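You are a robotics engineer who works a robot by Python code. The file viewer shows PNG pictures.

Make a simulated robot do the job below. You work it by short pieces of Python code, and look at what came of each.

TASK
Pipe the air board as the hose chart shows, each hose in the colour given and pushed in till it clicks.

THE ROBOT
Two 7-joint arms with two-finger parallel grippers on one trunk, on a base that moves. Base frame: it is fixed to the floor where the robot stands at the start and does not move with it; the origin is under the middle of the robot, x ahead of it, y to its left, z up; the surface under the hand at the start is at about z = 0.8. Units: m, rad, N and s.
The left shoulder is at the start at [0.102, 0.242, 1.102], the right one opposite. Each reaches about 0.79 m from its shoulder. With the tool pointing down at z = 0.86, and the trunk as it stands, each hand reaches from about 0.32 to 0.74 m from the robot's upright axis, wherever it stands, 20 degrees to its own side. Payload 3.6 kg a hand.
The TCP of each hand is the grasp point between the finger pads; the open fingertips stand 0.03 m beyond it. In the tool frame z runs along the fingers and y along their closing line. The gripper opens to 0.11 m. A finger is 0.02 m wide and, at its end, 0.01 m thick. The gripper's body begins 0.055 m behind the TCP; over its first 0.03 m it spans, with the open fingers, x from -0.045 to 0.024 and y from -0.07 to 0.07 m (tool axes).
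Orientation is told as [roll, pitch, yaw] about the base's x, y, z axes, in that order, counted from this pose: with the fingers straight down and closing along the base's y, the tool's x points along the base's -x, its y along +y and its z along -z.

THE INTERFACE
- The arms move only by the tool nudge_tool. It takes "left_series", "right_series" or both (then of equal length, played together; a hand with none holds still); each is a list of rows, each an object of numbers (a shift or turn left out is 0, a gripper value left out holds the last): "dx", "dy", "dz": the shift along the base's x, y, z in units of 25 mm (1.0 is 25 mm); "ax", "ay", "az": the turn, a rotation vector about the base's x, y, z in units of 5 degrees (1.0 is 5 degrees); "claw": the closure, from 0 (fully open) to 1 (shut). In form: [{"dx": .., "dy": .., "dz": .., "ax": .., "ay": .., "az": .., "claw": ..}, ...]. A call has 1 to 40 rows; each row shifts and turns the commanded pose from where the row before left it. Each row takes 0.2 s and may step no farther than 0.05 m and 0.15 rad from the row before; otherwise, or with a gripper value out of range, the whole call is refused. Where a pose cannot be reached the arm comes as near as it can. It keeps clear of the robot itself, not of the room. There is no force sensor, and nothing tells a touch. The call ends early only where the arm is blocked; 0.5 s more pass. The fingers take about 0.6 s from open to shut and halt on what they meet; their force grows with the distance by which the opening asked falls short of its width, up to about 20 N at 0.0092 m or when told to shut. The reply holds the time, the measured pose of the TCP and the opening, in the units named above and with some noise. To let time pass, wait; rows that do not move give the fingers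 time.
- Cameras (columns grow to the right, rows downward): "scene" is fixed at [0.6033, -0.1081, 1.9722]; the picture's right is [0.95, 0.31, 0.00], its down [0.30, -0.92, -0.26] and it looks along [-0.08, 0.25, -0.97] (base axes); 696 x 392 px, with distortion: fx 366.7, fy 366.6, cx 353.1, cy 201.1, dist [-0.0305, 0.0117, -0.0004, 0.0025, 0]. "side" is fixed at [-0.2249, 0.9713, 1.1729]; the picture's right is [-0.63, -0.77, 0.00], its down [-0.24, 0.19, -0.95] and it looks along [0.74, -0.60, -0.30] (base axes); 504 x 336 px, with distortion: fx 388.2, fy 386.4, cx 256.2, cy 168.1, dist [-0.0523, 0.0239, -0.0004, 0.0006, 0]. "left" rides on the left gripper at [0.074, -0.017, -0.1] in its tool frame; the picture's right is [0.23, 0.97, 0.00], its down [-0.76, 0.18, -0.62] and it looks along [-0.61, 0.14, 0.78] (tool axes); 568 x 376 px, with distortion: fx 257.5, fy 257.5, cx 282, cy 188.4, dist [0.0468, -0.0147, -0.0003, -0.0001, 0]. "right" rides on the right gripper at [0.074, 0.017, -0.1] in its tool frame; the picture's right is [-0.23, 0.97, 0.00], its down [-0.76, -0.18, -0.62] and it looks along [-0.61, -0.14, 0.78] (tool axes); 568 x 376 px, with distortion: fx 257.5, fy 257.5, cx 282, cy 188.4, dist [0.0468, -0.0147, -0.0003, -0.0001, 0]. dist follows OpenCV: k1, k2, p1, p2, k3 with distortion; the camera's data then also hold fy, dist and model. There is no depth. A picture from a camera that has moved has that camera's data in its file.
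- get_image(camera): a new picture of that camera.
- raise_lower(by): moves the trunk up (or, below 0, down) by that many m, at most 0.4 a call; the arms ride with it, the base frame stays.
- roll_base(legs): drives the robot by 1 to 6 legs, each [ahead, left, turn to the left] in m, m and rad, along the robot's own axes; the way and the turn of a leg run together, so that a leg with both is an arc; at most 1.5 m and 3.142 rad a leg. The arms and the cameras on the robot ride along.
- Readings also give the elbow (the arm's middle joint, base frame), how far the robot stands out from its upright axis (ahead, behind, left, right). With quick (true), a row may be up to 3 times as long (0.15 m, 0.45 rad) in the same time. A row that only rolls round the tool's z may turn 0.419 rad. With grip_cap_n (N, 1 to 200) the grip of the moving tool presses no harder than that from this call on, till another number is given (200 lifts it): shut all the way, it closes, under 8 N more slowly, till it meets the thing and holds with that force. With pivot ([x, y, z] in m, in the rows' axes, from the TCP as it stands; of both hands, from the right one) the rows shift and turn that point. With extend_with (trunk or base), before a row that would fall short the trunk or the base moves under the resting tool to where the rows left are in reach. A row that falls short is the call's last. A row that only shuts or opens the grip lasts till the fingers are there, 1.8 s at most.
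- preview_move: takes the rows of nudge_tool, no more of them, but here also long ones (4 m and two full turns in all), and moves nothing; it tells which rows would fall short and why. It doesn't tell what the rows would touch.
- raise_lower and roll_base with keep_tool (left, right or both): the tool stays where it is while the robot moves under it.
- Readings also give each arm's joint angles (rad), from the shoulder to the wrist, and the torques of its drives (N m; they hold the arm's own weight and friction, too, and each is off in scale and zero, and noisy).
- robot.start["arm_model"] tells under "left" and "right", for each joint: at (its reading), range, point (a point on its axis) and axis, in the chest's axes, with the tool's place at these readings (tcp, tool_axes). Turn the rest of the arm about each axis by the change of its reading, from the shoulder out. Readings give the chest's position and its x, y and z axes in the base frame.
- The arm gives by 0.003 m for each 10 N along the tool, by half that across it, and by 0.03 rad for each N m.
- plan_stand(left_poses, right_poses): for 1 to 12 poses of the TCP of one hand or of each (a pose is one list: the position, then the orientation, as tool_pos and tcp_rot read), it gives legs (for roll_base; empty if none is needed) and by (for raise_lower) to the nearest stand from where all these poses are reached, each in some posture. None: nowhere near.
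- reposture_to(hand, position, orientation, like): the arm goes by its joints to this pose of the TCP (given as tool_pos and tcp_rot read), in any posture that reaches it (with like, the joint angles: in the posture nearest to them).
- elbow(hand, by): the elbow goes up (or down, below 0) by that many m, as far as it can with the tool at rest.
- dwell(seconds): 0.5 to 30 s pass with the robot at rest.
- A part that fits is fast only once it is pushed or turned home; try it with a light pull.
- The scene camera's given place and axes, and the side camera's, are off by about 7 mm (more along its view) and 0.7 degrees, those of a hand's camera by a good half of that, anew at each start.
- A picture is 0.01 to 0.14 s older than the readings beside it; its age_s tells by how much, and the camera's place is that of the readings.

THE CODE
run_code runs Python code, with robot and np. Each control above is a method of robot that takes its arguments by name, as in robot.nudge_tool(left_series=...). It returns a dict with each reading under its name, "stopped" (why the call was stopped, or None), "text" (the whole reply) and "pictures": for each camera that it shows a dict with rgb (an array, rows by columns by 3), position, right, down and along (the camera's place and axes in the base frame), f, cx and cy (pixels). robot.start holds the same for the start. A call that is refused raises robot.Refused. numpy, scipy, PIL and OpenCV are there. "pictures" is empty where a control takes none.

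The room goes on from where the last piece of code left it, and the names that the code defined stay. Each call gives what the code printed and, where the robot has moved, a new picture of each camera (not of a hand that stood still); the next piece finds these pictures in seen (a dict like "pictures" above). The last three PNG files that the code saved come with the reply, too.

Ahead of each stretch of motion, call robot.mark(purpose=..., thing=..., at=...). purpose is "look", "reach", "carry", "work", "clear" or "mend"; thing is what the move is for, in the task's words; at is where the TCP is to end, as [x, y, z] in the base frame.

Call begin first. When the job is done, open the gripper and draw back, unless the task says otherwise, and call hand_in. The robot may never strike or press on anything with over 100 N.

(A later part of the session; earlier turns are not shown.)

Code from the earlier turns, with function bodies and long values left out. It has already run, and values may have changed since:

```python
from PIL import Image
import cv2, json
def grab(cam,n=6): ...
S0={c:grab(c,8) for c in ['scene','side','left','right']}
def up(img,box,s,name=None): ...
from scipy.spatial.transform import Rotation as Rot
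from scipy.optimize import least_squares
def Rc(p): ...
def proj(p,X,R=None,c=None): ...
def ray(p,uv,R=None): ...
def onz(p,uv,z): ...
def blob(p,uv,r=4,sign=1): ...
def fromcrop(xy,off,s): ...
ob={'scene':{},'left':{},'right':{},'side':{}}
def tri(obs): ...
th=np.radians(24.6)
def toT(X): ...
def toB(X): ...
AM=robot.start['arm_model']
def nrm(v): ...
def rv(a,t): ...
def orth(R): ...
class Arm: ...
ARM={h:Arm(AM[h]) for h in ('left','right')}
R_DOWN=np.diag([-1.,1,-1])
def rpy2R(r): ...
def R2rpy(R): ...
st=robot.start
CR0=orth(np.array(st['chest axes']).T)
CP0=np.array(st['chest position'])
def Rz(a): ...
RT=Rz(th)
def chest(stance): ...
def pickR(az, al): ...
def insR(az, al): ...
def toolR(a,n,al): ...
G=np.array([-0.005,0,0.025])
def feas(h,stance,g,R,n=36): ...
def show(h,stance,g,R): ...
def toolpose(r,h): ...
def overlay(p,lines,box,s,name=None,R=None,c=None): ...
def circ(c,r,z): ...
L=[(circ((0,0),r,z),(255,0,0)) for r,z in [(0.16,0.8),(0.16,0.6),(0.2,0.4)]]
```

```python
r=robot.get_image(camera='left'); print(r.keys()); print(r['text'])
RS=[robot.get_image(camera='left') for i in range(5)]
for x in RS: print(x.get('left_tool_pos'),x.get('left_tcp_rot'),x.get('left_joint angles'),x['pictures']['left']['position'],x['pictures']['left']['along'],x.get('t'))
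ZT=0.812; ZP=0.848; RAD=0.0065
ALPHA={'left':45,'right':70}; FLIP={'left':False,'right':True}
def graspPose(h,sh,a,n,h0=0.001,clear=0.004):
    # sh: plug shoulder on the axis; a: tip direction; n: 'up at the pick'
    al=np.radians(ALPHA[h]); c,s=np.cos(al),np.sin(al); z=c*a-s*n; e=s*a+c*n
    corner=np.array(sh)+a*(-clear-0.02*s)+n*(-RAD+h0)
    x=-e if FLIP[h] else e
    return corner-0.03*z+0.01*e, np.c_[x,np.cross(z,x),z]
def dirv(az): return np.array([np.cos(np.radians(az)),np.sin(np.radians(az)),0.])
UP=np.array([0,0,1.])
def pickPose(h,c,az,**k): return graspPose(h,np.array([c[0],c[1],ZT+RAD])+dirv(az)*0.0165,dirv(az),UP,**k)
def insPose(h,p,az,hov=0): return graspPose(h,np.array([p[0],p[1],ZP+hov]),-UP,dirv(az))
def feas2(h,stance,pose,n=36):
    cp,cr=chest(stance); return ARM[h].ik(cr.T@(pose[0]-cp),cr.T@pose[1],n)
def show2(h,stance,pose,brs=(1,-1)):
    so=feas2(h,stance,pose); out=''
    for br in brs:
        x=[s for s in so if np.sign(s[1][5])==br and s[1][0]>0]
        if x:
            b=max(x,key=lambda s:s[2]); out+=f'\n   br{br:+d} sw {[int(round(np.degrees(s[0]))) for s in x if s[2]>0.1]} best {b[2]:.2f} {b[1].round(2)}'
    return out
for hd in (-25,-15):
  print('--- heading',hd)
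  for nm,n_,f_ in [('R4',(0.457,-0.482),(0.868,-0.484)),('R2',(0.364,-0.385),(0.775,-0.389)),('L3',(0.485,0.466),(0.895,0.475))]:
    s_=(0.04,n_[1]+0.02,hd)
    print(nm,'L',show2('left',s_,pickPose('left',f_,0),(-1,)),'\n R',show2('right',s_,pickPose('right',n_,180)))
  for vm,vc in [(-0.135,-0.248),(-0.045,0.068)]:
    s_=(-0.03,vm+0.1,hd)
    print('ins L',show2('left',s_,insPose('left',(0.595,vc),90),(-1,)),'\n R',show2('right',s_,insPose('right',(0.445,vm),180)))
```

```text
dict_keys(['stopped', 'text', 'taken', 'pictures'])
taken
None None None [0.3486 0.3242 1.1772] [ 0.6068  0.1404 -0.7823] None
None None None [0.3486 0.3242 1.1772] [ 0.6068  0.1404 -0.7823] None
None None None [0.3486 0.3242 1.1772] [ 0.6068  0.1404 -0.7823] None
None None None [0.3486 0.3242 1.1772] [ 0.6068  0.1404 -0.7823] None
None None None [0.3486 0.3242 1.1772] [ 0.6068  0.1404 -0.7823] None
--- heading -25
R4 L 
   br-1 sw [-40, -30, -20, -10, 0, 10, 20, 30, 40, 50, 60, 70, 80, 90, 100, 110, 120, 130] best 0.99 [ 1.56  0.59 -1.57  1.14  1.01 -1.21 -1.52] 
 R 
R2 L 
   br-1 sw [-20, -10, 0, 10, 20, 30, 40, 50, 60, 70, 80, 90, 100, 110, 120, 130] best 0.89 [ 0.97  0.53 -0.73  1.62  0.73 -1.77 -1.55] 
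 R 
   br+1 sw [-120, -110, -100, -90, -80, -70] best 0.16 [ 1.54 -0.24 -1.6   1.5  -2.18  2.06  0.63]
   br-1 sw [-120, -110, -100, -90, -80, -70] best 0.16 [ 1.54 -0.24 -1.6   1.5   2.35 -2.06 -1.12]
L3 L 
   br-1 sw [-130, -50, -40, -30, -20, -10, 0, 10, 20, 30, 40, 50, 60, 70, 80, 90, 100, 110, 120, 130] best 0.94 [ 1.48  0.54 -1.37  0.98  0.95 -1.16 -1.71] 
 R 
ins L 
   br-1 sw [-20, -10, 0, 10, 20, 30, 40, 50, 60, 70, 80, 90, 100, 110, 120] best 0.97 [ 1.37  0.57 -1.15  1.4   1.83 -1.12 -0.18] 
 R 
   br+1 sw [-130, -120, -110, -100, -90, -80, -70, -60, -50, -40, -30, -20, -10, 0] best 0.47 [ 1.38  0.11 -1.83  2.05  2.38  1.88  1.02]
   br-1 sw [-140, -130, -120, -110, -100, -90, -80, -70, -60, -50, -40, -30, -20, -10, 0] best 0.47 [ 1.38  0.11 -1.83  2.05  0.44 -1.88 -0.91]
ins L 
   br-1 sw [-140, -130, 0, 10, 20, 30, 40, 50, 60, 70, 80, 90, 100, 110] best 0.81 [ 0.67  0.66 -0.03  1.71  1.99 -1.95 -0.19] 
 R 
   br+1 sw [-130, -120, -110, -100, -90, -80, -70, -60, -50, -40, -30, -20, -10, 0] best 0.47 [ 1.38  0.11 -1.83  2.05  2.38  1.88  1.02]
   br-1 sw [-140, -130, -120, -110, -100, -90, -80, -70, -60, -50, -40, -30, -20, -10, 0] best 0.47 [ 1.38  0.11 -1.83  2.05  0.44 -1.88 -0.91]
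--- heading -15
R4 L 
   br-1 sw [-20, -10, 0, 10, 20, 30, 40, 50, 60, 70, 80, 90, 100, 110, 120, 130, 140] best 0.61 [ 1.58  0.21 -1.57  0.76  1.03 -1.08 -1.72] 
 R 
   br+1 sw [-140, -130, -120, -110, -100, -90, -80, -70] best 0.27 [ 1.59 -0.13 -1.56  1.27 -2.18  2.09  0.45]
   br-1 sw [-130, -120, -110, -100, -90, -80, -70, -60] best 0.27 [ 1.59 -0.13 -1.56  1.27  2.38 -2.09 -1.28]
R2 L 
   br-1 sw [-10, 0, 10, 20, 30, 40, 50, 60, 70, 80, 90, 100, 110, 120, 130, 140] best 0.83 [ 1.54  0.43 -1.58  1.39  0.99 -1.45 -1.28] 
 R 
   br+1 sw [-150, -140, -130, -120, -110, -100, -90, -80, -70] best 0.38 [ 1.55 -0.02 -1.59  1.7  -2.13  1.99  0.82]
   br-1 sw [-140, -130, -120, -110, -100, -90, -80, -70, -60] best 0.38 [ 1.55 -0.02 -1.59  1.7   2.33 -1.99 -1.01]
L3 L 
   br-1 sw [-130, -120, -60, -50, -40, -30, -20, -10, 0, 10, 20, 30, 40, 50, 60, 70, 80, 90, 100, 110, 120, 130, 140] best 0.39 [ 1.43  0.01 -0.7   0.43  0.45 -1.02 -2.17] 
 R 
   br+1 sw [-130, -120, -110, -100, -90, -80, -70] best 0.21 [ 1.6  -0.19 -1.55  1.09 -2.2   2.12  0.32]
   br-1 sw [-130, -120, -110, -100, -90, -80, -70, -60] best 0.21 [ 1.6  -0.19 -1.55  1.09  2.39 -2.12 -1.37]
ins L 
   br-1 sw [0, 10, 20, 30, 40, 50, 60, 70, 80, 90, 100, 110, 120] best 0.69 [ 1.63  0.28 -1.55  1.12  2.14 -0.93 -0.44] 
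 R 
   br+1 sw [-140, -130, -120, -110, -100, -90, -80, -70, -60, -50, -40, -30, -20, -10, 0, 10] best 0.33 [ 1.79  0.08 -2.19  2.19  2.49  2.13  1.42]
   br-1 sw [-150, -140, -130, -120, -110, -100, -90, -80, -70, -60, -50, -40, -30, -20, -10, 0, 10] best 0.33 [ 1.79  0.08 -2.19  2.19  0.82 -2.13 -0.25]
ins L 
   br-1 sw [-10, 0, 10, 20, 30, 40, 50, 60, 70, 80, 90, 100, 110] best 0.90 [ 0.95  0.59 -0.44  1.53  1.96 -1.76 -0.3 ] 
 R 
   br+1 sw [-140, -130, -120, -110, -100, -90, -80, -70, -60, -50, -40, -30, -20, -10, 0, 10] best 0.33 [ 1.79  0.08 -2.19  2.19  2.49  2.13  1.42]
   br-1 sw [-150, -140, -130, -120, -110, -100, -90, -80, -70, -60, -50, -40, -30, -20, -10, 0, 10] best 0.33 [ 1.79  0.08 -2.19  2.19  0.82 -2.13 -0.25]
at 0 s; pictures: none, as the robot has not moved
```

```python
PN=['P','1A','1B','2A','2B','3A','3B','4A','4B','AIR','T+','T-','U+','U-','S+','S-','L+','L-']
def portlocal(k,dv=0.0675,du=0.15):
    i=PN.index(k)
    if i<9: return np.array([0,-0.045*i,0.])
    if i==9: return np.array([du,0,0.])
    return np.array([du,-dv-0.045*(i-10),0.])
# nominal mounts from the start data
MN={}
for h in ARM:
    P_,R_=toolpose(st,h); p=st['pictures'][h]; MN[h]=(R_.T@(p['position']-P_),R_.T@Rc(p)); print(h,MN[h])
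FING={'left':[((0.01,-0.055,0.03),(439,93)),((-0.01,-0.055,0.03),(441,208)),((0.01,0.055,0.03),(1134,243)),((-0.01,0.055,0.03),(1084,333))],
      'right':[((0.01,-0.055,0.03),(452,270)),((-0.01,-0.055,0.03),(500,356)),((0.01,0.055,0.03),(1146,126)),((-0.01,0.055,0.03),(1145,232))]}
CAMS=['left','right','scene','side']
def corr(p,d):
    R=Rc(p); return R@Rot.from_rotvec(d[3:]).as_matrix(), p['position']+R@d[:3]
def ports(b): return {k:np.array(b[:3])+Rz(b[3])@portlocal(k,b[4],b[5]) for k in PN}
def res0(x):
    d={c:x[6*i:6*i+6] for i,c in enumerate(CAMS)}; pt=ports(x[24:30]); r=[]
    for c in CAMS:
        R,cc=corr(S0[c],d[c])
        for k,uv in ob[c].items():
            if k in pt and uv is not None: r+=list((proj(S0[c],pt[k],R,cc)[0]-uv)/(0.15 if c in ARM else 0.3))
        s=(0.004,0.007) if c in ARM else (0.007,0.012)
        r+=list(d[c][:3]/s[0])+list(d[c][3:]/s[1])
    for h in ARM:
        P_,R_=toolpose(st,h); R,cc=corr(S0[h],d[h])
        for X,xy in FING[h]: r+=list((proj(S0[h],P_+R_@np.array(X),R,cc)[0]-fromcrop(xy,(60,90),3.6))/0.6)
    return np.array(r)
x0=np.r_[np.zeros(24),0.351,0.303,0.848,th,0.0675,0.15]
o=least_squares(res0,x0,loss='soft_l1'); X0=o.x; sd_=np.sqrt(np.diag(np.linalg.inv(o.jac.T@o.jac)))
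print(X0[:24].reshape(4,6)*1000,X0[24:],np.degrees(X0[27]),sd_[24:],np.std(o.fun))
print(toT(X0[24:27]))
CAL={c:X0[6*i:6*i+6].copy() for i,c in enumerate(CAMS)}
def fix(p,c):
    R,cc=corr(p,CAL[c]); q=dict(p); q['position']=cc; q['right'],q['down'],q['along']=R.T; return q
F0={c:fix(S0[c],c) for c in CAMS}
for k,a,b in [('L1n',(199,420),(715,634)),('L2n',(198,373),(675,686)),('Fl',(73,368),(978,762)),('R2n',(154,1189),(1232,243)),('R2f',(694,1135),(586,167))]:
    print(k,toT(tri([(F0['scene'],fromcrop(a,(270,20),4)),(F0['side'],fromcrop(b,(180,110),6))])))
for k,a,b in [('R2n',(154,1189),(106,525)),('R1n',(199,1122),(240,531)),('R3n',(299,1232),(224,725))]:
    print(k,toT(tri([(F0['scene'],fromcrop(a,(270,20),4)),(F0['right'],fromcrop(b,(160,0),3.8))])))
for k,a,b in [('L3f',(660,151),(1353,610)),('L4f',(584,118),(1455,535))]:
    print(k,toT(tri([(F0['scene'],fromcrop(a,(270,20),4)),(F0['left'],fromcrop(b,(0,0),2.8))])))
for k in ['s1','s2','s3','s4']: print(k,toT(tri([(F0[c],ob[c][k]) for c in ob if ob[c].get(k) is not None])))
```

```text
left (array([ 0.0747, -0.0152, -0.0996]), array([[ 0.2268, -0.7624, -0.606 ],
       [ 0.9739,  0.1775,  0.1412],
       [-0.0001, -0.6223,  0.7828]]))
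right (array([ 0.0746,  0.0167, -0.0982]), array([[-0.2281, -0.7621, -0.6059],
       [ 0.9736, -0.1786, -0.1418],
       [-0.0002, -0.6223,  0.7828]]))
[[-0.8428  0.0342 -1.4774  0.4853  1.3498 -4.5739]
 [ 2.1242 -3.5547 -2.308  -1.434  -2.1312 -1.5815]
 [ 0.7642  4.1021  4.9793 -5.7654  0.8094 -6.7267]
 [-2.7659  7.5573  1.9573 -2.7334  3.5029 11.457 ]] [0.3509 0.3016 0.843  0.4336 0.0676 0.1497] 24.842912339118513 [0.0004 0.0003 0.0005 0.0019 0.0001 0.0001] 1.0767955972993024
[[0.4446 0.1282 0.843 ]]
L1n [[0.454  0.2399 0.8049]]
L2n [[0.4547 0.2849 0.8041]]
Fl [[0.3452 0.3002 0.8058]]
R2n [[ 0.3651 -0.3941  0.8054]]
R2f [[ 0.7764 -0.3974  0.8116]]
R2n [[ 0.3664 -0.3935  0.8074]]
R1n [[ 0.4042 -0.348   0.8088]]
R3n [[ 0.474  -0.4341  0.8117]]
L3f [[0.8939 0.4681 0.8024]]
L4f [[0.8283 0.5079 0.8065]]
s1 [[0.389  0.1732 0.8085]]
s2 [[0.7299 0.1748 0.8126]]
s3 [[ 0.7328 -0.2768  0.8083]]
s4 [[ 0.3892 -0.277   0.8175]]
at 0 s; pictures: none, as the robot has not moved
```

```python
MT={'left':np.array([0.074,-0.0172,-0.1]),'right':np.array([0.074,0.0172,-0.1])}
_R=orth(0.5*(MN['left'][1]+np.diag([1,-1,1])@MN['right'][1]@np.diag([-1,1,1])))
MR={'left':_R,'right':np.diag([1,-1,1])@_R@np.diag([-1,1,1])}
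def tool_from_cam(p,h):
    R=Rc(p)@MR[h].T; return p['position']-R@MT[h],R
for h in ARM: a,b=tool_from_cam(S0[h],h); print(a,R2rpy(b))
ZT=0.800; ZP=0.843
def segd(p1,q1,p2,q2):
    t=np.linspace(0,1,12)[:,None]; A=p1+(q1-p1)*t; B=p2+(q2-p2)*t
    return np.min(np.linalg.norm(A[:,None]-B[None],axis=2))
def caps(h,stance,q):
    cp,cr=chest(stance); P,R,ax,pt=ARM[h].fk(q,True); T=lambda x:cp+cr@x
    S,E,W=T(pt[1]),T(pt[3]),T(pt[5]); P=T(P); R=cr@R
    return [(S,E,0.06),(E,W,0.055),(W,P-0.09*R[:,2],0.055),(P-0.075*R[:,2]-0.05*R[:,1],P-0.075*R[:,2]+0.05*R[:,1],0.04),(P+R@MT[h],P+R@MT[h]*1.1,0.025),(P-0.05*R[:,2],P+0.02*R[:,2],0.02)]
def clear2(A,B): return min(segd(a[0],a[1],b[0],b[1])-a[2]-b[2] for a in A for b in B)
def bestq(h,stance,pose,n=24):
    so=[s for s in feas2(h,stance,pose,n) if s[1][5]<0 and s[1][0]>0.5]
    if not so: return None
    sg=1 if h=='left' else -1
    return max(so,key=lambda s:min(s[2],0.5)-0.1*abs(s[0]-sg*1.5))
def evalst(stance,pl_,pr_):
    a=bestq('left',stance,pl_); b=bestq('right',stance,pr_)
    if a is None or b is None: return None
    return a[2],b[2],clear2(caps('left',stance,a[1]),caps('right',stance,b[1])),a[1],b[1]
n_,f_=(0.459,-0.491),(0.872,-0.492)
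for hd in (-10,-15,-20,-25):
    for ub in (0.04,0.07):
        for dv in (-0.02,0.03,0.08,0.13):
            e=evalst((ub,n_[1]+dv,hd),pickPose('left',f_,0),pickPose('right',n_,180))
            if e: print(hd,ub,dv,np.round(e[:3],3),e[3].round(2),e[4].round(2))
```

```text
[0.4227 0.3413 1.0773] [-0.0009 -0.001  -0.0006]
[ 0.4117 -0.0229  1.1011] [ 0.0011 -0.      0.0004]
-10 0.04 -0.02 [ 0.501  0.272 -0.008] [ 1.56  0.1  -1.57  0.58  1.06 -0.94 -1.9 ] [ 1.57 -0.13 -1.57  1.25  2.34 -2.02 -1.25]
-10 0.07 -0.02 [0.642 0.313 0.022] [ 1.55  0.24 -1.57  0.91  0.98 -1.1  -1.67] [ 1.56 -0.09 -1.58  1.4   2.32 -1.99 -1.16]
-10 0.07 0.03 [0.458 0.47  0.017] [ 1.55  0.06 -1.58  0.69  1.   -1.07 -1.71] [ 1.56  0.07 -1.58  1.55  2.33 -2.   -1.17]
-15 0.04 -0.02 [0.729 0.132 0.013] [ 1.56  0.33 -1.57  0.86  1.01 -1.04 -1.73] [ 1.56 -0.27 -1.58  1.1   2.35 -2.06 -1.32]
-15 0.04 0.03 [0.541 0.294 0.007] [ 1.56  0.14 -1.57  0.63  1.03 -1.01 -1.78] [ 1.57 -0.11 -1.57  1.27  2.35 -2.06 -1.31]
-15 0.07 -0.02 [0.824 0.186 0.034] [ 1.54  0.42 -1.57  1.09  0.97 -1.17 -1.57] [ 1.55 -0.22 -1.59  1.28  2.33 -2.03 -1.22]
-15 0.07 0.03 [0.664 0.343 0.033] [ 1.55  0.26 -1.57  0.93  0.98 -1.17 -1.57] [ 1.56 -0.06 -1.58  1.43  2.34 -2.03 -1.22]
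-15 0.07 0.08 [0.466 0.492 0.026] [ 1.56  0.06 -1.57  0.68  0.99 -1.12 -1.63] [ 1.56  0.09 -1.58  1.55  2.34 -2.05 -1.24]
-20 0.04 0.03 [0.759 0.154 0.026] [ 1.56  0.36 -1.57  0.89  1.   -1.11 -1.63] [ 1.56 -0.25 -1.58  1.13  2.36 -2.1  -1.38]
-20 0.04 0.08 [0.558 0.306 0.017] [ 1.56  0.16 -1.57  0.63  1.02 -1.06 -1.7 ] [ 1.57 -0.1  -1.57  1.26  2.36 -2.11 -1.39]
-20 0.07 -0.02 [0.993 0.055 0.042] [ 1.53  0.59 -1.57  1.24  0.96 -1.21 -1.49] [ 1.55 -0.35 -1.59  1.14  2.34 -2.06 -1.29]
-20 0.07 0.03 [0.844 0.216 0.044] [ 1.54  0.44 -1.57  1.11  0.97 -1.23 -1.48] [ 1.55 -0.19 -1.59  1.31  2.35 -2.07 -1.28]
-20 0.07 0.08 [0.674 0.365 0.042] [ 1.55  0.27 -1.57  0.92  0.98 -1.22 -1.5 ] [ 1.56 -0.04 -1.58  1.43  2.35 -2.08 -1.3 ]
-20 0.07 0.13 [0.456 0.501 0.031] [ 1.56  0.05 -1.57  0.62  1.   -1.15 -1.59] [ 1.57  0.1  -1.57  1.52  2.36 -2.1  -1.34]
-25 0.04 0.03 [0.945 0.007 0.036] [ 1.55  0.54 -1.57  1.07  0.99 -1.17 -1.53] [ 1.56 -0.39 -1.58  0.96  2.35 -2.13 -1.47]
-25 0.04 0.08 [0.777 0.164 0.034] [ 1.56  0.38 -1.57  0.88  1.   -1.16 -1.55] [ 1.57 -0.24 -1.57  1.12  2.36 -2.14 -1.46]
-25 0.04 0.13 [0.543 0.303 0.023] [ 1.56  0.15 -1.57  0.58  1.03 -1.09 -1.65] [ 1.57 -0.1  -1.57  1.22  2.37 -2.16 -1.49]
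-25 0.07 0.03 [0.995 0.085 0.051] [ 1.53  0.61 -1.57  1.26  0.97 -1.28 -1.4 ] [ 1.55 -0.32 -1.59  1.17  2.35 -2.1  -1.35]
-25 0.07 0.08 [0.855 0.235 0.052] [ 1.54  0.45 -1.57  1.1   0.98 -1.29 -1.4 ] [ 1.56 -0.17 -1.58  1.3   2.36 -2.12 -1.36]
-25 0.07 0.13 [0.675 0.374 0.048] [ 1.55  0.27 -1.57  0.88  1.   -1.26 -1.44] [ 1.56 -0.03 -1.58  1.4   2.37 -2.13 -1.39]
at 0 s; pictures: none, as the robot has not moved
```

```python
from scipy.spatial.transform import Slerp
LAST={'r':robot.start}; CMD={}; CLAW={'left':0.,'right':0.}; LOG=[]
def base_now():
    x,y,hd=LAST['r']['robot x, y, heading']; t=toT([x,y,0])[0]; return np.array([t[0],t[1],np.degrees(hd-th)])
def TB(pose): return RT@pose[0],RT@pose[1]
def BT(pose): return RT.T@pose[0],RT.T@pose[1]
def campose(h):
    p=robot.get_image(camera=h)['pictures'][h]; return BT(tool_from_cam(p,h))
def sync(hs=('left','right')):
    for h in hs: CMD[h]=campose(h)
def report(r):
    LAST['r']=r
    if r.get('stopped'): print('STOPPED',r['stopped'])
    print('t',r['t'],'base',base_now().round(3),'chest',r['chest position'])
    for h in ARM:
        P_,R_=BT(toolpose(r,h)); s=''
        if h in CMD:
            c=campose(h); s=f" rd-cmd {((P_-CMD[h][0])*1000).round(1)} cam-cmd {((c[0]-CMD[h][0])*1000).round(1)} rot {np.degrees(Rot.from_matrix(c[1]@CMD[h][1].T).as_rotvec()).round(2)}"
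        print(' ',h,P_.round(4),s,'w',r[h+'_grip_width'],'q',np.round(r[h+'_joint angles'],2))
def drive(u,v,hd,**k):
    b=base_now(); d=Rz(-np.radians(b[2]))[:2,:2]@np.array([u-b[0],v-b[1]]); t=np.radians(hd-b[2])
    if abs(t)<0.01: t=0.
    else:
        V=np.array([[np.sin(t),-(1-np.cos(t))],[1-np.cos(t),np.sin(t)]])/t; d=np.linalg.solve(V,d)
    r=robot.roll_base(legs=[[float(d[0]),float(d[1]),float(t)]],**k); LAST['r']=r; sync(); report(r); return r
def mark(purpose,thing,P): robot.mark(purpose=purpose,thing=thing,at=[round(float(x),4) for x in RT@np.array(P)])
def shift(pose,d): return pose[0]+np.array(d,float),pose[1]
n_,f_=(0.459,-0.491),(0.872,-0.492)
preR=shift(pickPose('right',n_,180),(0,0,0.08)); preL=shift(pickPose('left',f_,0),(-0.02,0,0.08))
mark('reach','black hose for 3B to LOAD -',preR[0])
r=drive(0.07,-0.40,-22); print(r['text'])
```

```text
t 3.5 base [  0.067  -0.402 -22.48 ] chest [0.3135, -0.3337, 1.1056]
  left [ 0.5881 -0.2474  1.0771]  rd-cmd [-2.   1.6 -0.1] cam-cmd [0. 0. 0.] rot [0. 0. 0.] w 0.1098 q [ 2.29  1.21 -1.58  2.    2.86 -2.44  1.78]
  right [ 0.4404 -0.5794  1.1025]  rd-cmd [-0.1  0.2  1.2] cam-cmd [0. 0. 0.] rot [0. 0. 0.] w 0.1099 q [ 2.38  0.3  -1.6   1.78 -1.64  1.95 -2.3 ]
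t: 3.5
left_tool_pos: [0.6377, 0.0199, 1.0771]
left_tcp_rot: [0.0, 0.0, 0.042]
left_grip_width: 0.1098
left_joint angles: [2.292, 1.211, -1.583, 2.002, 2.862, -2.436, 1.784]
left_joint torques: [9.17, -4.06, 6.13, -1.42, 0.04, -0.02, -0.01]
left_elbow: [0.4308, 0.1958, 1.1667]
right_tool_pos: [0.6416, -0.3435, 1.1025]
right_tcp_rot: [0.0, 0.001, 0.042]
right_grip_width: 0.1099
right_joint angles: [2.382, 0.304, -1.599, 1.778, -1.635, 1.953, -2.304]
right_joint torques: [11.79, 2.21, 4.77, -2.99, -0.09, 0.14, -0.04]
right_elbow: [0.5999, -0.6285, 1.268]
trunk travel left (down, up): [-0.219, 0.544]
robot x, y, heading: [0.228, -0.3378, 0.037]
stands out: [0.477, 0.315, 0.589, 0.36]
chest position: [0.3135, -0.3337, 1.1056]
chest axes: [[0.9723, 0.0405, -0.2302], [-0.0415, 0.9991, 0.0003], [0.23, 0.0093, 0.9731]]
at 3 s; pictures: scene, right, left, side
```

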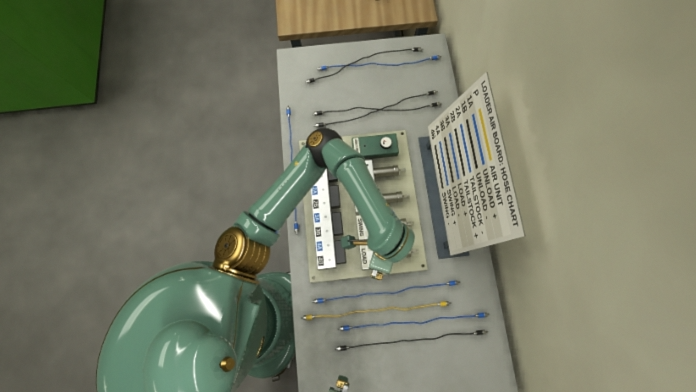

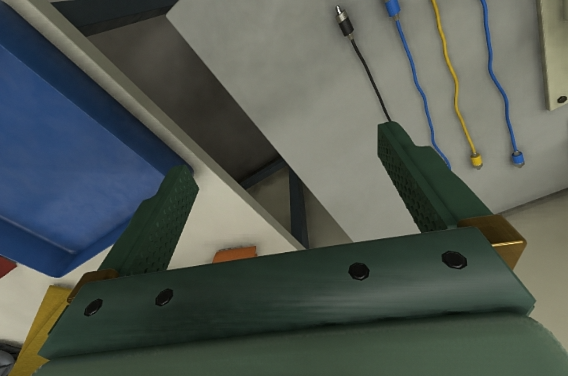

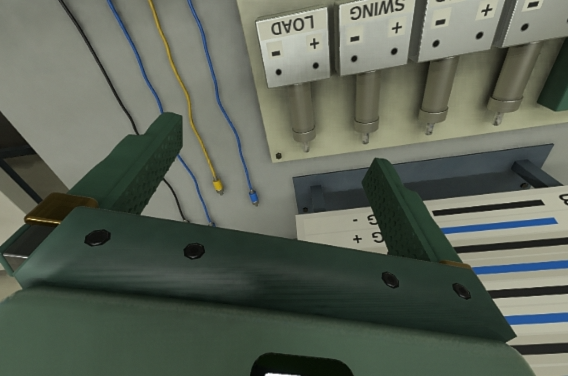

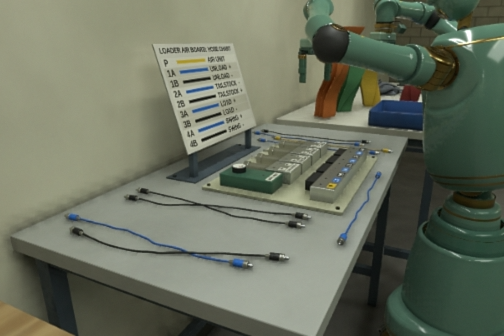

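```python
VIEWS=[]  # dict(cam,p,obs{name:uv})
def snap(h,n=4):
    p=grab(h,n); p['cam']=h
    if h in ARM: p['tool']=tool_from_cam(p,h)
    return p
for c in CAMS:
    S0[c]['cam']=c
    if c in ARM: S0[c]['tool']=tool_from_cam(S0[c],c)
    VIEWS.append(dict(cam=c,p=S0[c],obs={k:v for k,v in ob[c].items() if v is not None and not (c=='side' and k[0]!='s')}))
PT=ports(X0[24:30])
def findports(p,names,r=None):
    q=fix(p,p['cam']); out={}
    for k in names:
        uv=proj(q,PT[k])[0]; d=np.linalg.norm(PT[k]-q['position']); rr=r or int(np.ceil(257*0.003/d+2.5))
        b=blob(p,uv,rr)
        if b is not None: out[k]=b; print(k,uv.round(2),(b-uv).round(2))
    return out
S1={c:snap(c) for c in CAMS}
o1=findports(S1['left'],['L-','L+','S-','S+','U-','U+','T-'])
for h in ARM: print(h,S1[h]['tool'][0],R2rpy(S1[h]['tool'][1]))
up(S1['left']['rgb'],(40,0,568,240),3,'a.png'); up(S1['right']['rgb'],(320,0,568,190),6,'b.png'); up(S1['scene']['rgb'],(270,30,470,250),6,'c.png')
```

```text
L- [279.6   69.94] [-1.43  1.78]
L+ [316.88  63.4 ] [-1.61  1.83]
S- [355.49  56.43] [-1.77  1.89]
S+ [395.66  49.03] [-1.93  1.93]
U- [437.54  41.22] [-2.02  1.93]
U+ [481.19  33.08] [-2.1   1.95]
T- [526.4   24.79] [-2.11  1.96]
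left [0.6402 0.0193 1.0772] [0.0004 0.0001 0.0413]
right [ 0.6418 -0.3437  1.1013] [0.0001 0.0023 0.0423]
at 3 s; pictures: a.png, b.png, c.png
```

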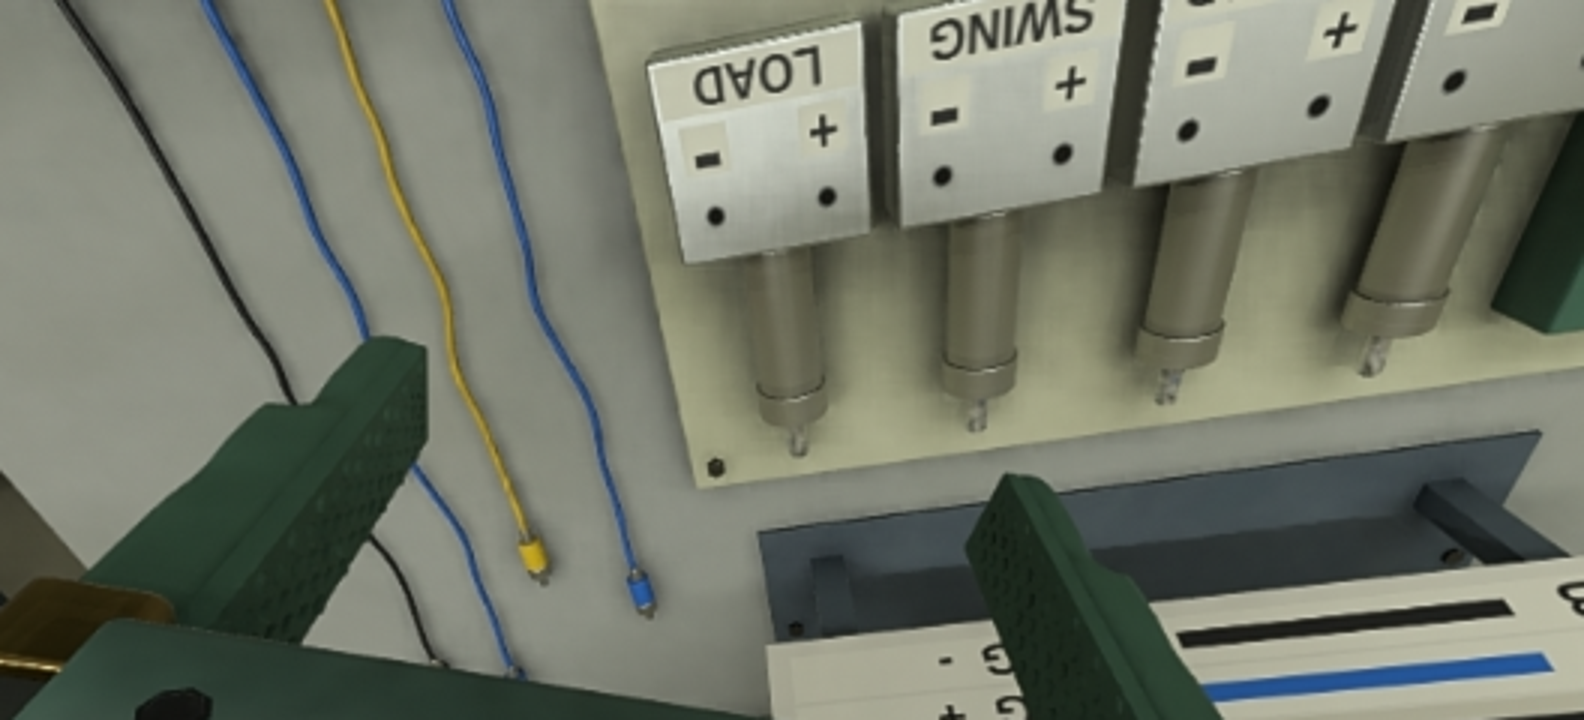

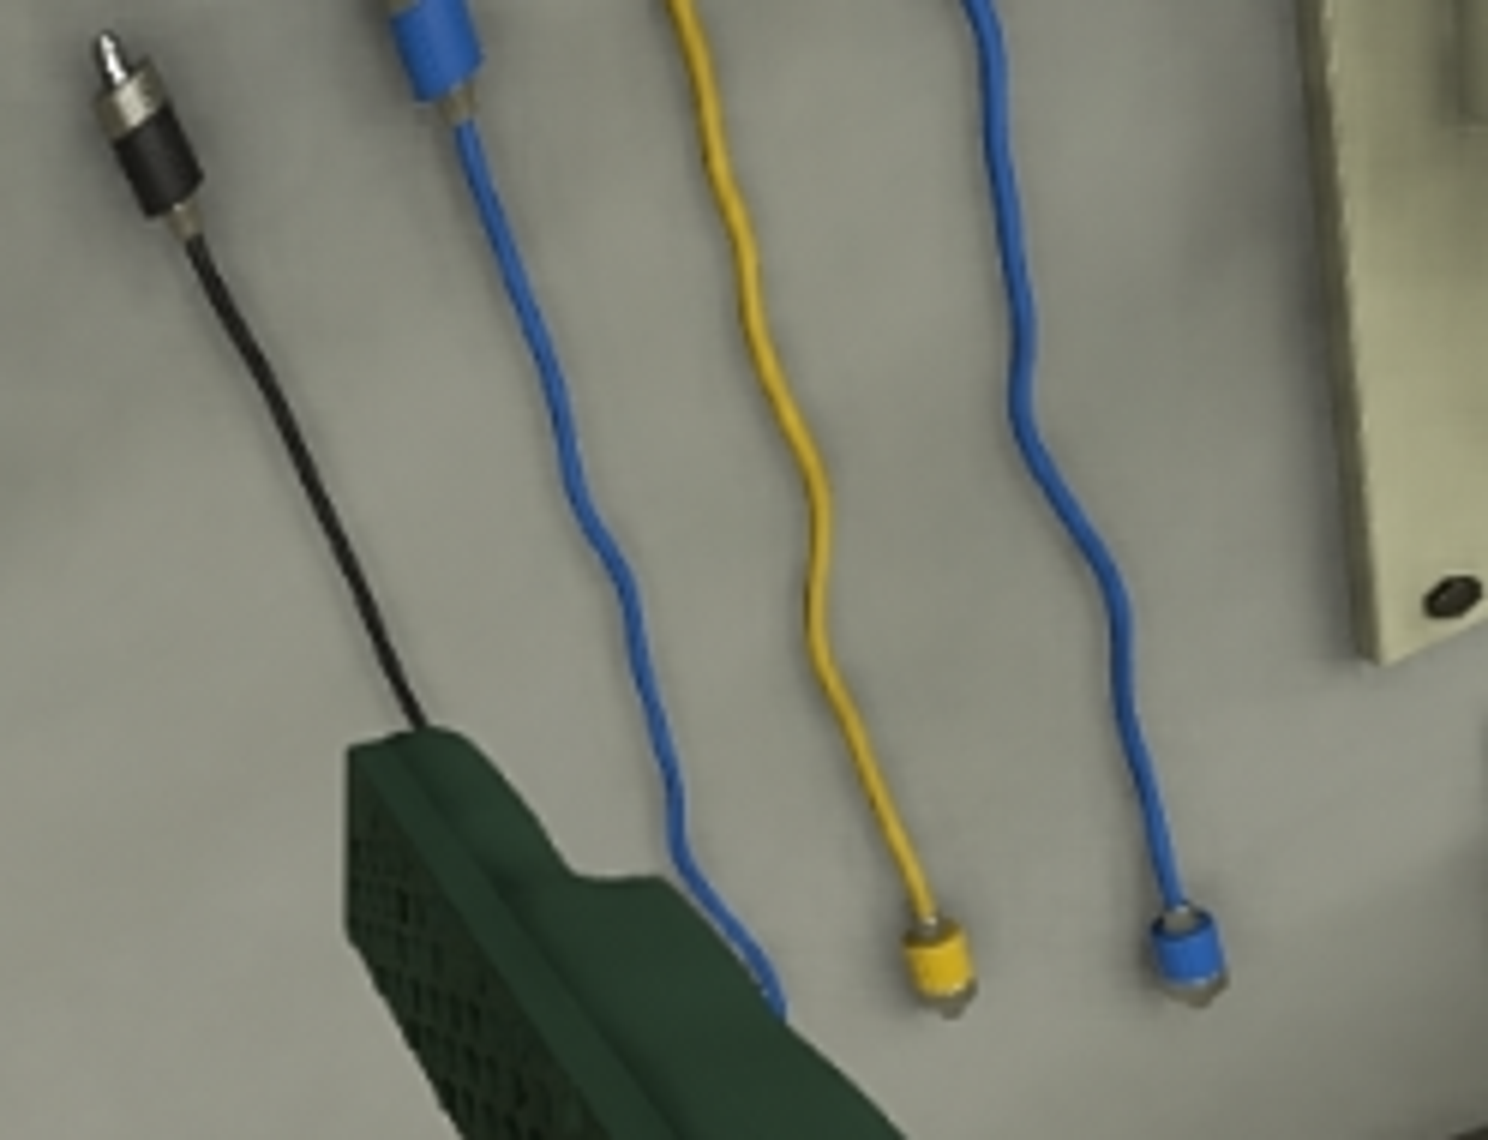

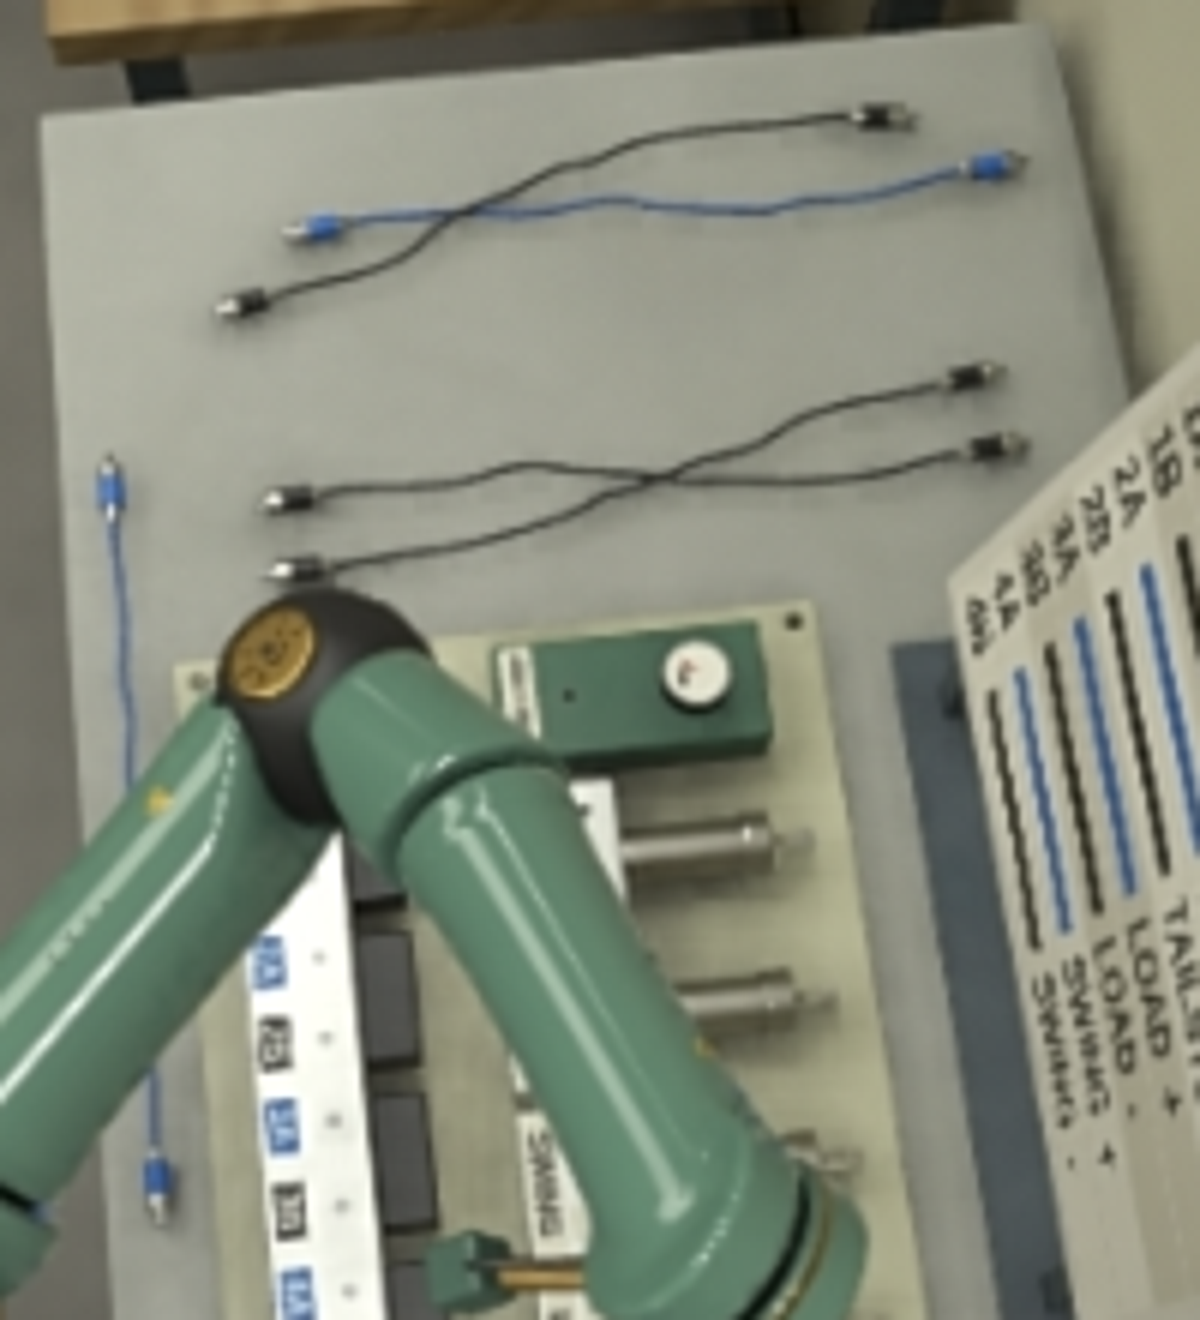

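```python
VIEWS.append(dict(cam='left',p=S1['left'],obs=dict(o1,s3=blob(S1['left'],fromcrop((716,467),(40,0),3),5))))
VIEWS.append(dict(cam='right',p=S1['right'],obs=dict(s3=blob(S1['right'],fromcrop((1452,596),(320,0),6),5))))
def BA(x=None,sp=0.0003,sr=0.0005,verbose=True):
    global CAL,PT,XB,FREE
    free=sorted({k for V in VIEWS for k in V['obs'] if k not in PN})
    free=[k for k in free if sum(k in V['obs'] for V in VIEWS)>1]
    hv=[i for i,V in enumerate(VIEWS) if V['cam'] in ARM]
    f0=[tri([(fix(V['p'],V['cam']),V['obs'][k]) for V in VIEWS if k in V['obs']]) for k in free]
    x0=np.r_[np.concatenate([CAL[c] for c in CAMS]),XB,np.ravel(f0),np.zeros(6*len(hv))]
    nf=30+3*len(free)
    def res(x,det=False):
        d={c:x[6*i:6*i+6] for i,c in enumerate(CAMS)}; pt=ports(x[24:30]); r=[]; D=[]
        for j,k in enumerate(free): pt[k]=x[30+3*j:33+3*j]
        for i,V in enumerate(VIEWS):
            c=V['cam']; dd=d[c]
            if c in ARM: j=hv.index(i); e=x[nf+6*j:nf+6*j+6]; dd=dd+e; r+=[e[:3]/sp,e[3:]/sr]
            R,cc=corr(V['p'],dd); ks=[k for k in V['obs'] if k in pt]
            if not ks: continue
            e=proj(V['p'],np.array([pt[k] for k in ks]),R,cc)-np.array([V['obs'][k] for k in ks]); D.append((i,c,np.sqrt((e**2).mean())))
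            w=np.array([(0.12 if c in ARM else 0.3) if k in PN else 0.6 for k in ks]); r.append((e/w[:,None]).ravel())
        for c in CAMS:
            s=(0.004,0.007) if c in ARM else (0.007,0.012); r+=[d[c][:3]/s[0],d[c][3:]/s[1]]
        for h in ARM:
            P_,R_=S0[h]['tool']; R,cc=corr(S0[h],d[h])
            e=proj(S0[h],np.array([P_+R_@np.array(X) for X,_ in FING[h]]),R,cc)-np.array([fromcrop(xy,(60,90),3.6) for _,xy in FING[h]]); r.append(e.ravel()/0.6); D.append(('fing',h,e.round(1).tolist()))
        return D if det else np.concatenate(r)
    o=least_squares(res,x0,loss='soft_l1',x_scale=0.001); x=o.x; s=np.sqrt(np.diag(np.linalg.inv(o.jac.T@o.jac)))
    CAL={c:x[6*i:6*i+6].copy() for i,c in enumerate(CAMS)}; XB=x[24:30].copy(); PT=ports(XB); FREE={k:x[30+3*j:33+3*j] for j,k in enumerate(free)}
    if verbose:
        print('cal mm/mrad\n',(x[:24].reshape(4,6)*1000).round(2),'\nsd',(s[:12]*1000).round(2)); print('board',toT(XB[:3]),np.degrees(XB[3]),XB[4:],'sd',(s[24:30]*1000).round(2),'cost',o.cost)
        print('view offsets\n',(x[nf:].reshape(-1,6)*1000).round(2)); print(res(x,True)); print({k:toT(v)[0].round(4) for k,v in FREE.items()})
XB=X0[24:30].copy(); BA()
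q=fix(S1['right'],'right')
for nm,xy in dict(tip=(107,33),sl=(160,165),fer=(192,235)).items(): print(nm,toT(onz(q,fromcrop(xy,(320,0),6),0.8065)))
b=base_now(); s=bestq('right',b,preR,72); print(s); s2=bestq('left',b,preL,72); print(s2)
```

```text
cal mm/mrad
 [[  1.22  -0.15  -1.03   3.47   1.11  -5.71]
 [  1.1   -4.75  -1.39  -2.15   0.5   -1.61]
 [  0.4    4.8    6.18  -5.11   0.78  -7.8 ]
 [  1.11   2.31   2.68 -14.54  -0.73   4.  ]] 
sd [0.26 0.36 0.43 1.7  1.09 1.34 0.33 0.47 0.47 1.6  1.51 1.28]
board [[0.444  0.1283 0.8423]] 24.90898152432241 [0.0674 0.1497] sd [0.49 0.43 0.46 1.47 0.14 0.11] cost 26.662876334100403
view offsets
 [[-1.43  0.14  0.18 -0.21 -0.07 -0.19]
 [ 0.12  0.09 -0.07  0.    0.03 -0.08]
 [ 0.37 -1.22 -0.13  0.35  0.06  0.1 ]
 [ 0.02  0.06  0.   -0.07  0.01  0.08]]
[(0, 'left', np.float64(0.06835790973544846)), (1, 'right', np.float64(0.07846034003750242)), (2, 'scene', np.float64(0.10237350060771028)), (3, 'side', np.float64(0.07925883039104503)), (4, 'left', np.float64(0.044419307701138964)), (5, 'right', np.float64(0.32282269837093486)), ('fing', 'left', [[0.2, -0.6], [-0.1, 0.3], [0.3, 0.1], [-0.2, 1.5]]), ('fing', 'right', [[-0.2, -1.7], [1.0, 0.3], [-0.4, -1.5], [-0.2, 1.0]])]
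{'s1': array([0.3879, 0.1744, 0.8053]), 's2': array([0.7308, 0.1764, 0.8064]), 's3': array([ 0.7319, -0.2759,  0.8075]), 's4': array([ 0.3902, -0.2768,  0.8109])}
tip [[ 0.4348 -0.4913  0.8065]]
sl [[ 0.4617 -0.4925  0.8065]]
fer [[ 0.4776 -0.4925  0.8065]]
(np.float64(-1.5707963267948966), array([ 1.685 , -0.0783, -1.4696,  1.4182,  2.5878, -2.2863, -1.164 ]), np.float64(0.2745479706647127), array([ 0.3257, -0.1885,  0.0383]))
(np.float64(1.4835298641951802), array([ 1.6272,  0.4143, -1.4564,  1.1992,  1.1015, -1.519 , -1.4062]), np.float64(0.8156985032444837), array([0.3159, 0.3406, 0.0204]))
at 3 s; pictures: none, as the robot has not moved
```

```python
n_=(0.461,-0.4925)
preR=shift(pickPose('right',n_,180),(0,0,0.07))
s=bestq('right',base_now(),preR,72)
mark('reach','black hose for 3B to LOAD -',preR[0])
Pb,Rb=TB(preR)
try:
    r=robot.reposture_to(hand='right',position=Pb.tolist(),orientation=R2rpy(Rb).tolist(),like=s[1].tolist())
    CMD['right']=preR; report(r); print(r['text'])
except robot.Refused as e: print('refused',e)
```

```text
t 8.5 base [  0.067  -0.402 -22.48 ] chest [0.3125, -0.3324, 1.1072]
  left [ 0.5885 -0.2471  1.0768]  rd-cmd [-1.7  1.9 -0.4] cam-cmd [-0.4  2.7 -0.1] rot [-0.09  0.09 -0.  ] w 0.1098 q [ 2.29  1.21 -1.58  2.    2.86 -2.43  1.78]
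  right [ 0.4693 -0.4924  0.9024]  rd-cmd [ 1.2  0.1 -0.2] cam-cmd [0.7 0.4 0. ] rot [ 0.05  0.05 -0.02] w 0.1099 q [ 1.7  -0.06 -1.51  1.42  2.56 -2.22 -1.22]
t: 8.5
left_tool_pos: [0.6379, 0.0203, 1.0768]
left_tcp_rot: [0.0, 0.001, 0.042]
left_grip_width: 0.1098
left_joint angles: [2.286, 1.213, -1.581, 2.002, 2.859, -2.433, 1.782]
left_joint torques: [9.93, -3.69, 5.89, -1.55, 0.09, -0.01, -0.03]
left_elbow: [0.4297, 0.1948, 1.1633]
right_tool_pos: [0.6317, -0.2523, 0.9024]
right_tcp_rot: [0.001, -0.347, -2.711]
right_grip_width: 0.1099
right_joint angles: [1.695, -0.065, -1.511, 1.421, 2.557, -2.218, -1.222]
right_joint torques: [14.17, -0.33, 5.39, 0.67, 0.23, 0.18, -0.08]
right_elbow: [0.6482, -0.5116, 1.0704]
trunk travel left (down, up): [-0.219, 0.544]
robot x, y, heading: [0.2278, -0.3376, 0.037]
stands out: [0.535, 0.315, 0.59, 0.298]
chest position: [0.3125, -0.3324, 1.1072]
chest axes: [[0.9725, 0.0403, -0.2292], [-0.0415, 0.9991, -0.0004], [0.229, 0.0099, 0.9734]]
at 8 s; pictures: scene, right, side
```

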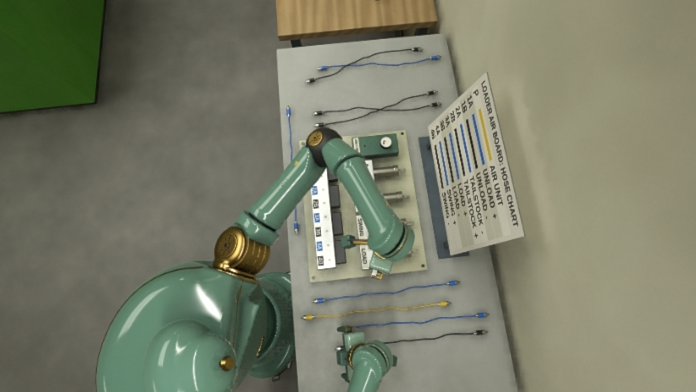

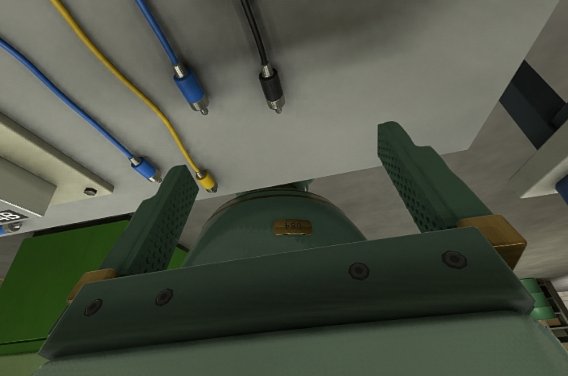

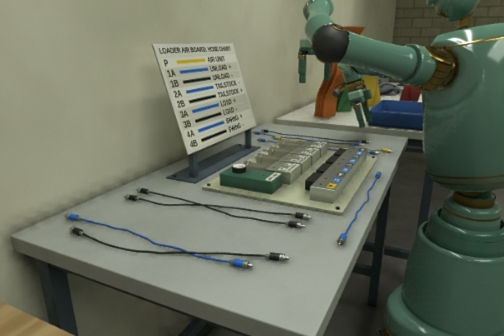

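```python
S2={c:snap(c) for c in ARM}
for k in ['L-','S+','T-']: print(k,(blob(S2['left'],o1[k],6)-o1[k]).round(2))
def seglen(a,b,vm=0.042,wm=0.13):
    return max(np.linalg.norm(b[0]-a[0])/vm,Rot.from_matrix(b[1]@a[1].T).magnitude()/wm)
def dense(wps,blend=0.35,m=40):
    # polyline through the poses, with rounded corners
    Ps=np.array([w[0] for w in wps]); sl=Slerp(np.arange(len(wps)),Rot.from_matrix([w[1] for w in wps]))
    def at(t): 
        t=min(max(t,0),len(wps)-1); i=min(int(t),len(wps)-2); return Ps[i]+(Ps[i+1]-Ps[i])*(t-i),sl(t).as_matrix()
    out=[]
    for t in np.linspace(0,len(wps)-1,m*(len(wps)-1)+1):
        k=int(round(t))
        if 0<k<len(wps)-1 and abs(t-k)<blend:
            s=(t-k+blend)/(2*blend); a=at(k-blend+s*blend); b=at(k+s*blend)
            out.append((a[0]+(b[0]-a[0])*s,Rot.from_rotvec(Rot.from_matrix(b[1]@a[1].T).as_rotvec()*s).as_matrix()@a[1]))
        else: out.append(at(t))
    return out
def makerows(paths,claws={},vm=0.042,wm=0.13,nmin=1,blend=0.35,ease=True,start=None):
    start=start or CMD
    hs=list(paths); K=max(len(paths[h]) for h in hs)
    D={h:dense([start[h]]+list(paths[h])+[paths[h][-1]]*(K-len(paths[h])),blend) for h in hs}
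    n=len(D[hs[0]]); ds=np.array([max(seglen(D[h][i],D[h][i+1],vm,wm) for h in hs) for i in range(n-1)])+1e-9; S=np.r_[0,np.cumsum(ds)]
    N=max(nmin,int(np.ceil(S[-1]+(1.0 if ease and S[-1]>1.5 else 0))))
    w=np.ones(N)
    if ease and N>=3: w[0]=w[-1]=0.5
    s=np.cumsum(w)/w.sum()*S[-1]; rows={h:[] for h in hs}; poses={h:[] for h in hs}
    for h in hs:
        prev=start[h]
        for j,x in enumerate(s):
            i=min(np.searchsorted(S,x)-1,n-2); i=max(i,0); f=min(1,(x-S[i])/ds[i]); a,b=D[h][i],D[h][i+1]
            cur=(a[0]+(b[0]-a[0])*f,Rot.from_rotvec(Rot.from_matrix(b[1]@a[1].T).as_rotvec()*f).as_matrix()@a[1])
            d=RT@(cur[0]-prev[0])/0.025; w_=RT@Rot.from_matrix(cur[1]@prev[1].T).as_rotvec()/np.radians(5)
            row=dict(zip(['dx','dy','dz','ax','ay','az'],[round(float(v),5) for v in np.r_[d,w_]]))
            if h in claws:
                c=claws[h]; c0,f0=(c if isinstance(c,tuple) else (c,0))
                if j>=f0*(N-1): row['claw']=float(c0)
            rows[h].append(row); poses[h].append(cur); prev=cur
    return rows,poses
def preview(paths,**k):
    rows,_=makerows(paths,**k); r=robot.preview_move(**{h+'_series':rows[h] for h in rows}); print(len(list(rows.values())[0]),'rows',r['text']); return r
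def go(paths,claws={},extra={},quiet=False,**k):
    rows,poses=makerows(paths,claws,**k)
    r=robot.nudge_tool(**{h+'_series':rows[h] for h in rows},**extra)
    for h in rows: CMD[h]=poses[h][-1]
    LAST['r']=r
    if not quiet: report(r)
    if r.get('stopped') or 'short' in r['text']: print(r['text'])
    return r
CMD['left']=(CMD['left'][0]+np.array([-0.0010,0.0016,-0.0001]),CMD['left'][1])
f_=(0.873,-0.491)
preL=shift(pickPose('left',f_,0),(-0.02,0,0.07))
midL=(np.array([0.68,-0.33,1.02]),Rot.from_rotvec(Rot.from_matrix(preL[1]@CMD['left'][1].T).as_rotvec()*0.6).as_matrix()@CMD['left'][1])
print(np.degrees(Rot.from_matrix(preL[1]@CMD['left'][1].T).as_rotvec()))
_=preview({'left':[midL,preL]})
_=preview({'left':[midL,preL,pickPose('left',f_,0)],'right':[preR,preR,pickPose('right',n_,180)]})
```

```text
L- [-0.58  0.25]
S+ [-0.48  0.23]
T- [-0.35  0.2 ]
[  60.8498  -11.9257 -146.9159]
23 rows every row is in reach
24 rows every row is in reach
at 8 s; pictures: scene, side
```

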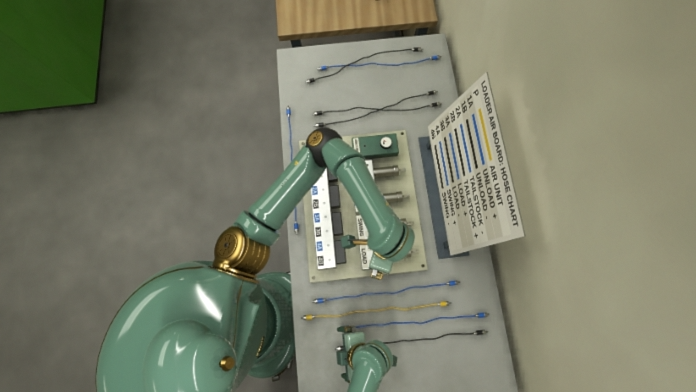

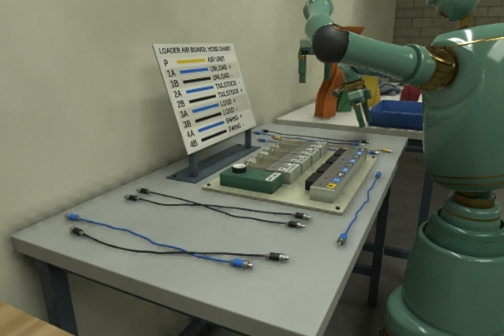

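```python
def chart_clear(C):
    # chart as a slab of sample points
    pts=np.array([[0.80+0.095*t,v,0.885+0.29*t] for t in np.linspace(0,1,10) for v in np.linspace(-0.265,0.16,15)])
    m=9
    for a,b,r in C:
        A=a+(b-a)*np.linspace(0,1,8)[:,None]; m=min(m,np.min(np.linalg.norm(A[:,None]-pts[None],axis=2))-r)
    return m
def track(h,stance,pose,q):
    so=[s for s in feas2(h,stance,pose,48) if s[1][5]*q[5]>0]
    if not so: return None
    return min(so,key=lambda s:np.sum((s[1]-q)**2)+0.3*np.sum((s[1][:3]-[1.55,0.3,-1.55])**2)+(0.3-min(s[2],0.3))*2)[1]
def check(paths,stance=None,start=None,q0=None,**k):
    stance=base_now() if stance is None else stance; start=start or CMD
    rows,poses=makerows(paths,start=start,**k); q=q0 or {h:np.array(LAST['r'][h+'_joint angles']) for h in ARM}; q=dict(q)
    N=len(list(poses.values())[0]); out=[]
    for j in range(N):
        for h in poses:
            x=track(h,stance,poses[h][j],q[h])
            if x is None: print('row',j,h,'no ik')
            else: q[h]=x
        C={h:caps(h,stance,q[h]) for h in ARM}
        mg=[np.min(np.minimum(q[h]-ARM[h].lim[:,0],ARM[h].lim[:,1]-q[h])) for h in ARM]
        out.append([clear2(C['left'],C['right']),chart_clear(C['left']),*mg])
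    out=np.array(out); print(N,'rows; min arm-arm, chart, margin L, R',out.min(0).round(3),'at',out.argmin(0)); return q
check({'left':[midL,preL]})
mark('reach','black hose for 3B to LOAD -',preL[0])
r=go({'left':[midL,preL]},claws={'left':(0.64,0.4)})
```

```text
23 rows; min arm-arm, chart, margin L, R [0.01  0.117 0.041 0.305] at [16 15  3  0]
t 13.5 base [  0.067  -0.402 -22.48 ] chest [0.312, -0.334, 1.1092]
  left [ 0.8363 -0.4906  0.8998]  rd-cmd [-1.   0.4  0.5] cam-cmd [0.6 1.  1.1] rot [ 0.25  0.04 -0.11] w 0.0391 q [ 1.56  0.4  -1.39  1.19  1.04 -1.53 -1.43]
  right [ 0.4693 -0.4927  0.9023]  rd-cmd [ 1.1 -0.2 -0.3] cam-cmd [ 0.7  0.1 -0.2] rot [-0.01  0.01 -0.02] w 0.1099 q [ 1.67 -0.07 -1.5   1.42  2.55 -2.24 -1.21]
at 13 s; pictures: scene, left, side
```

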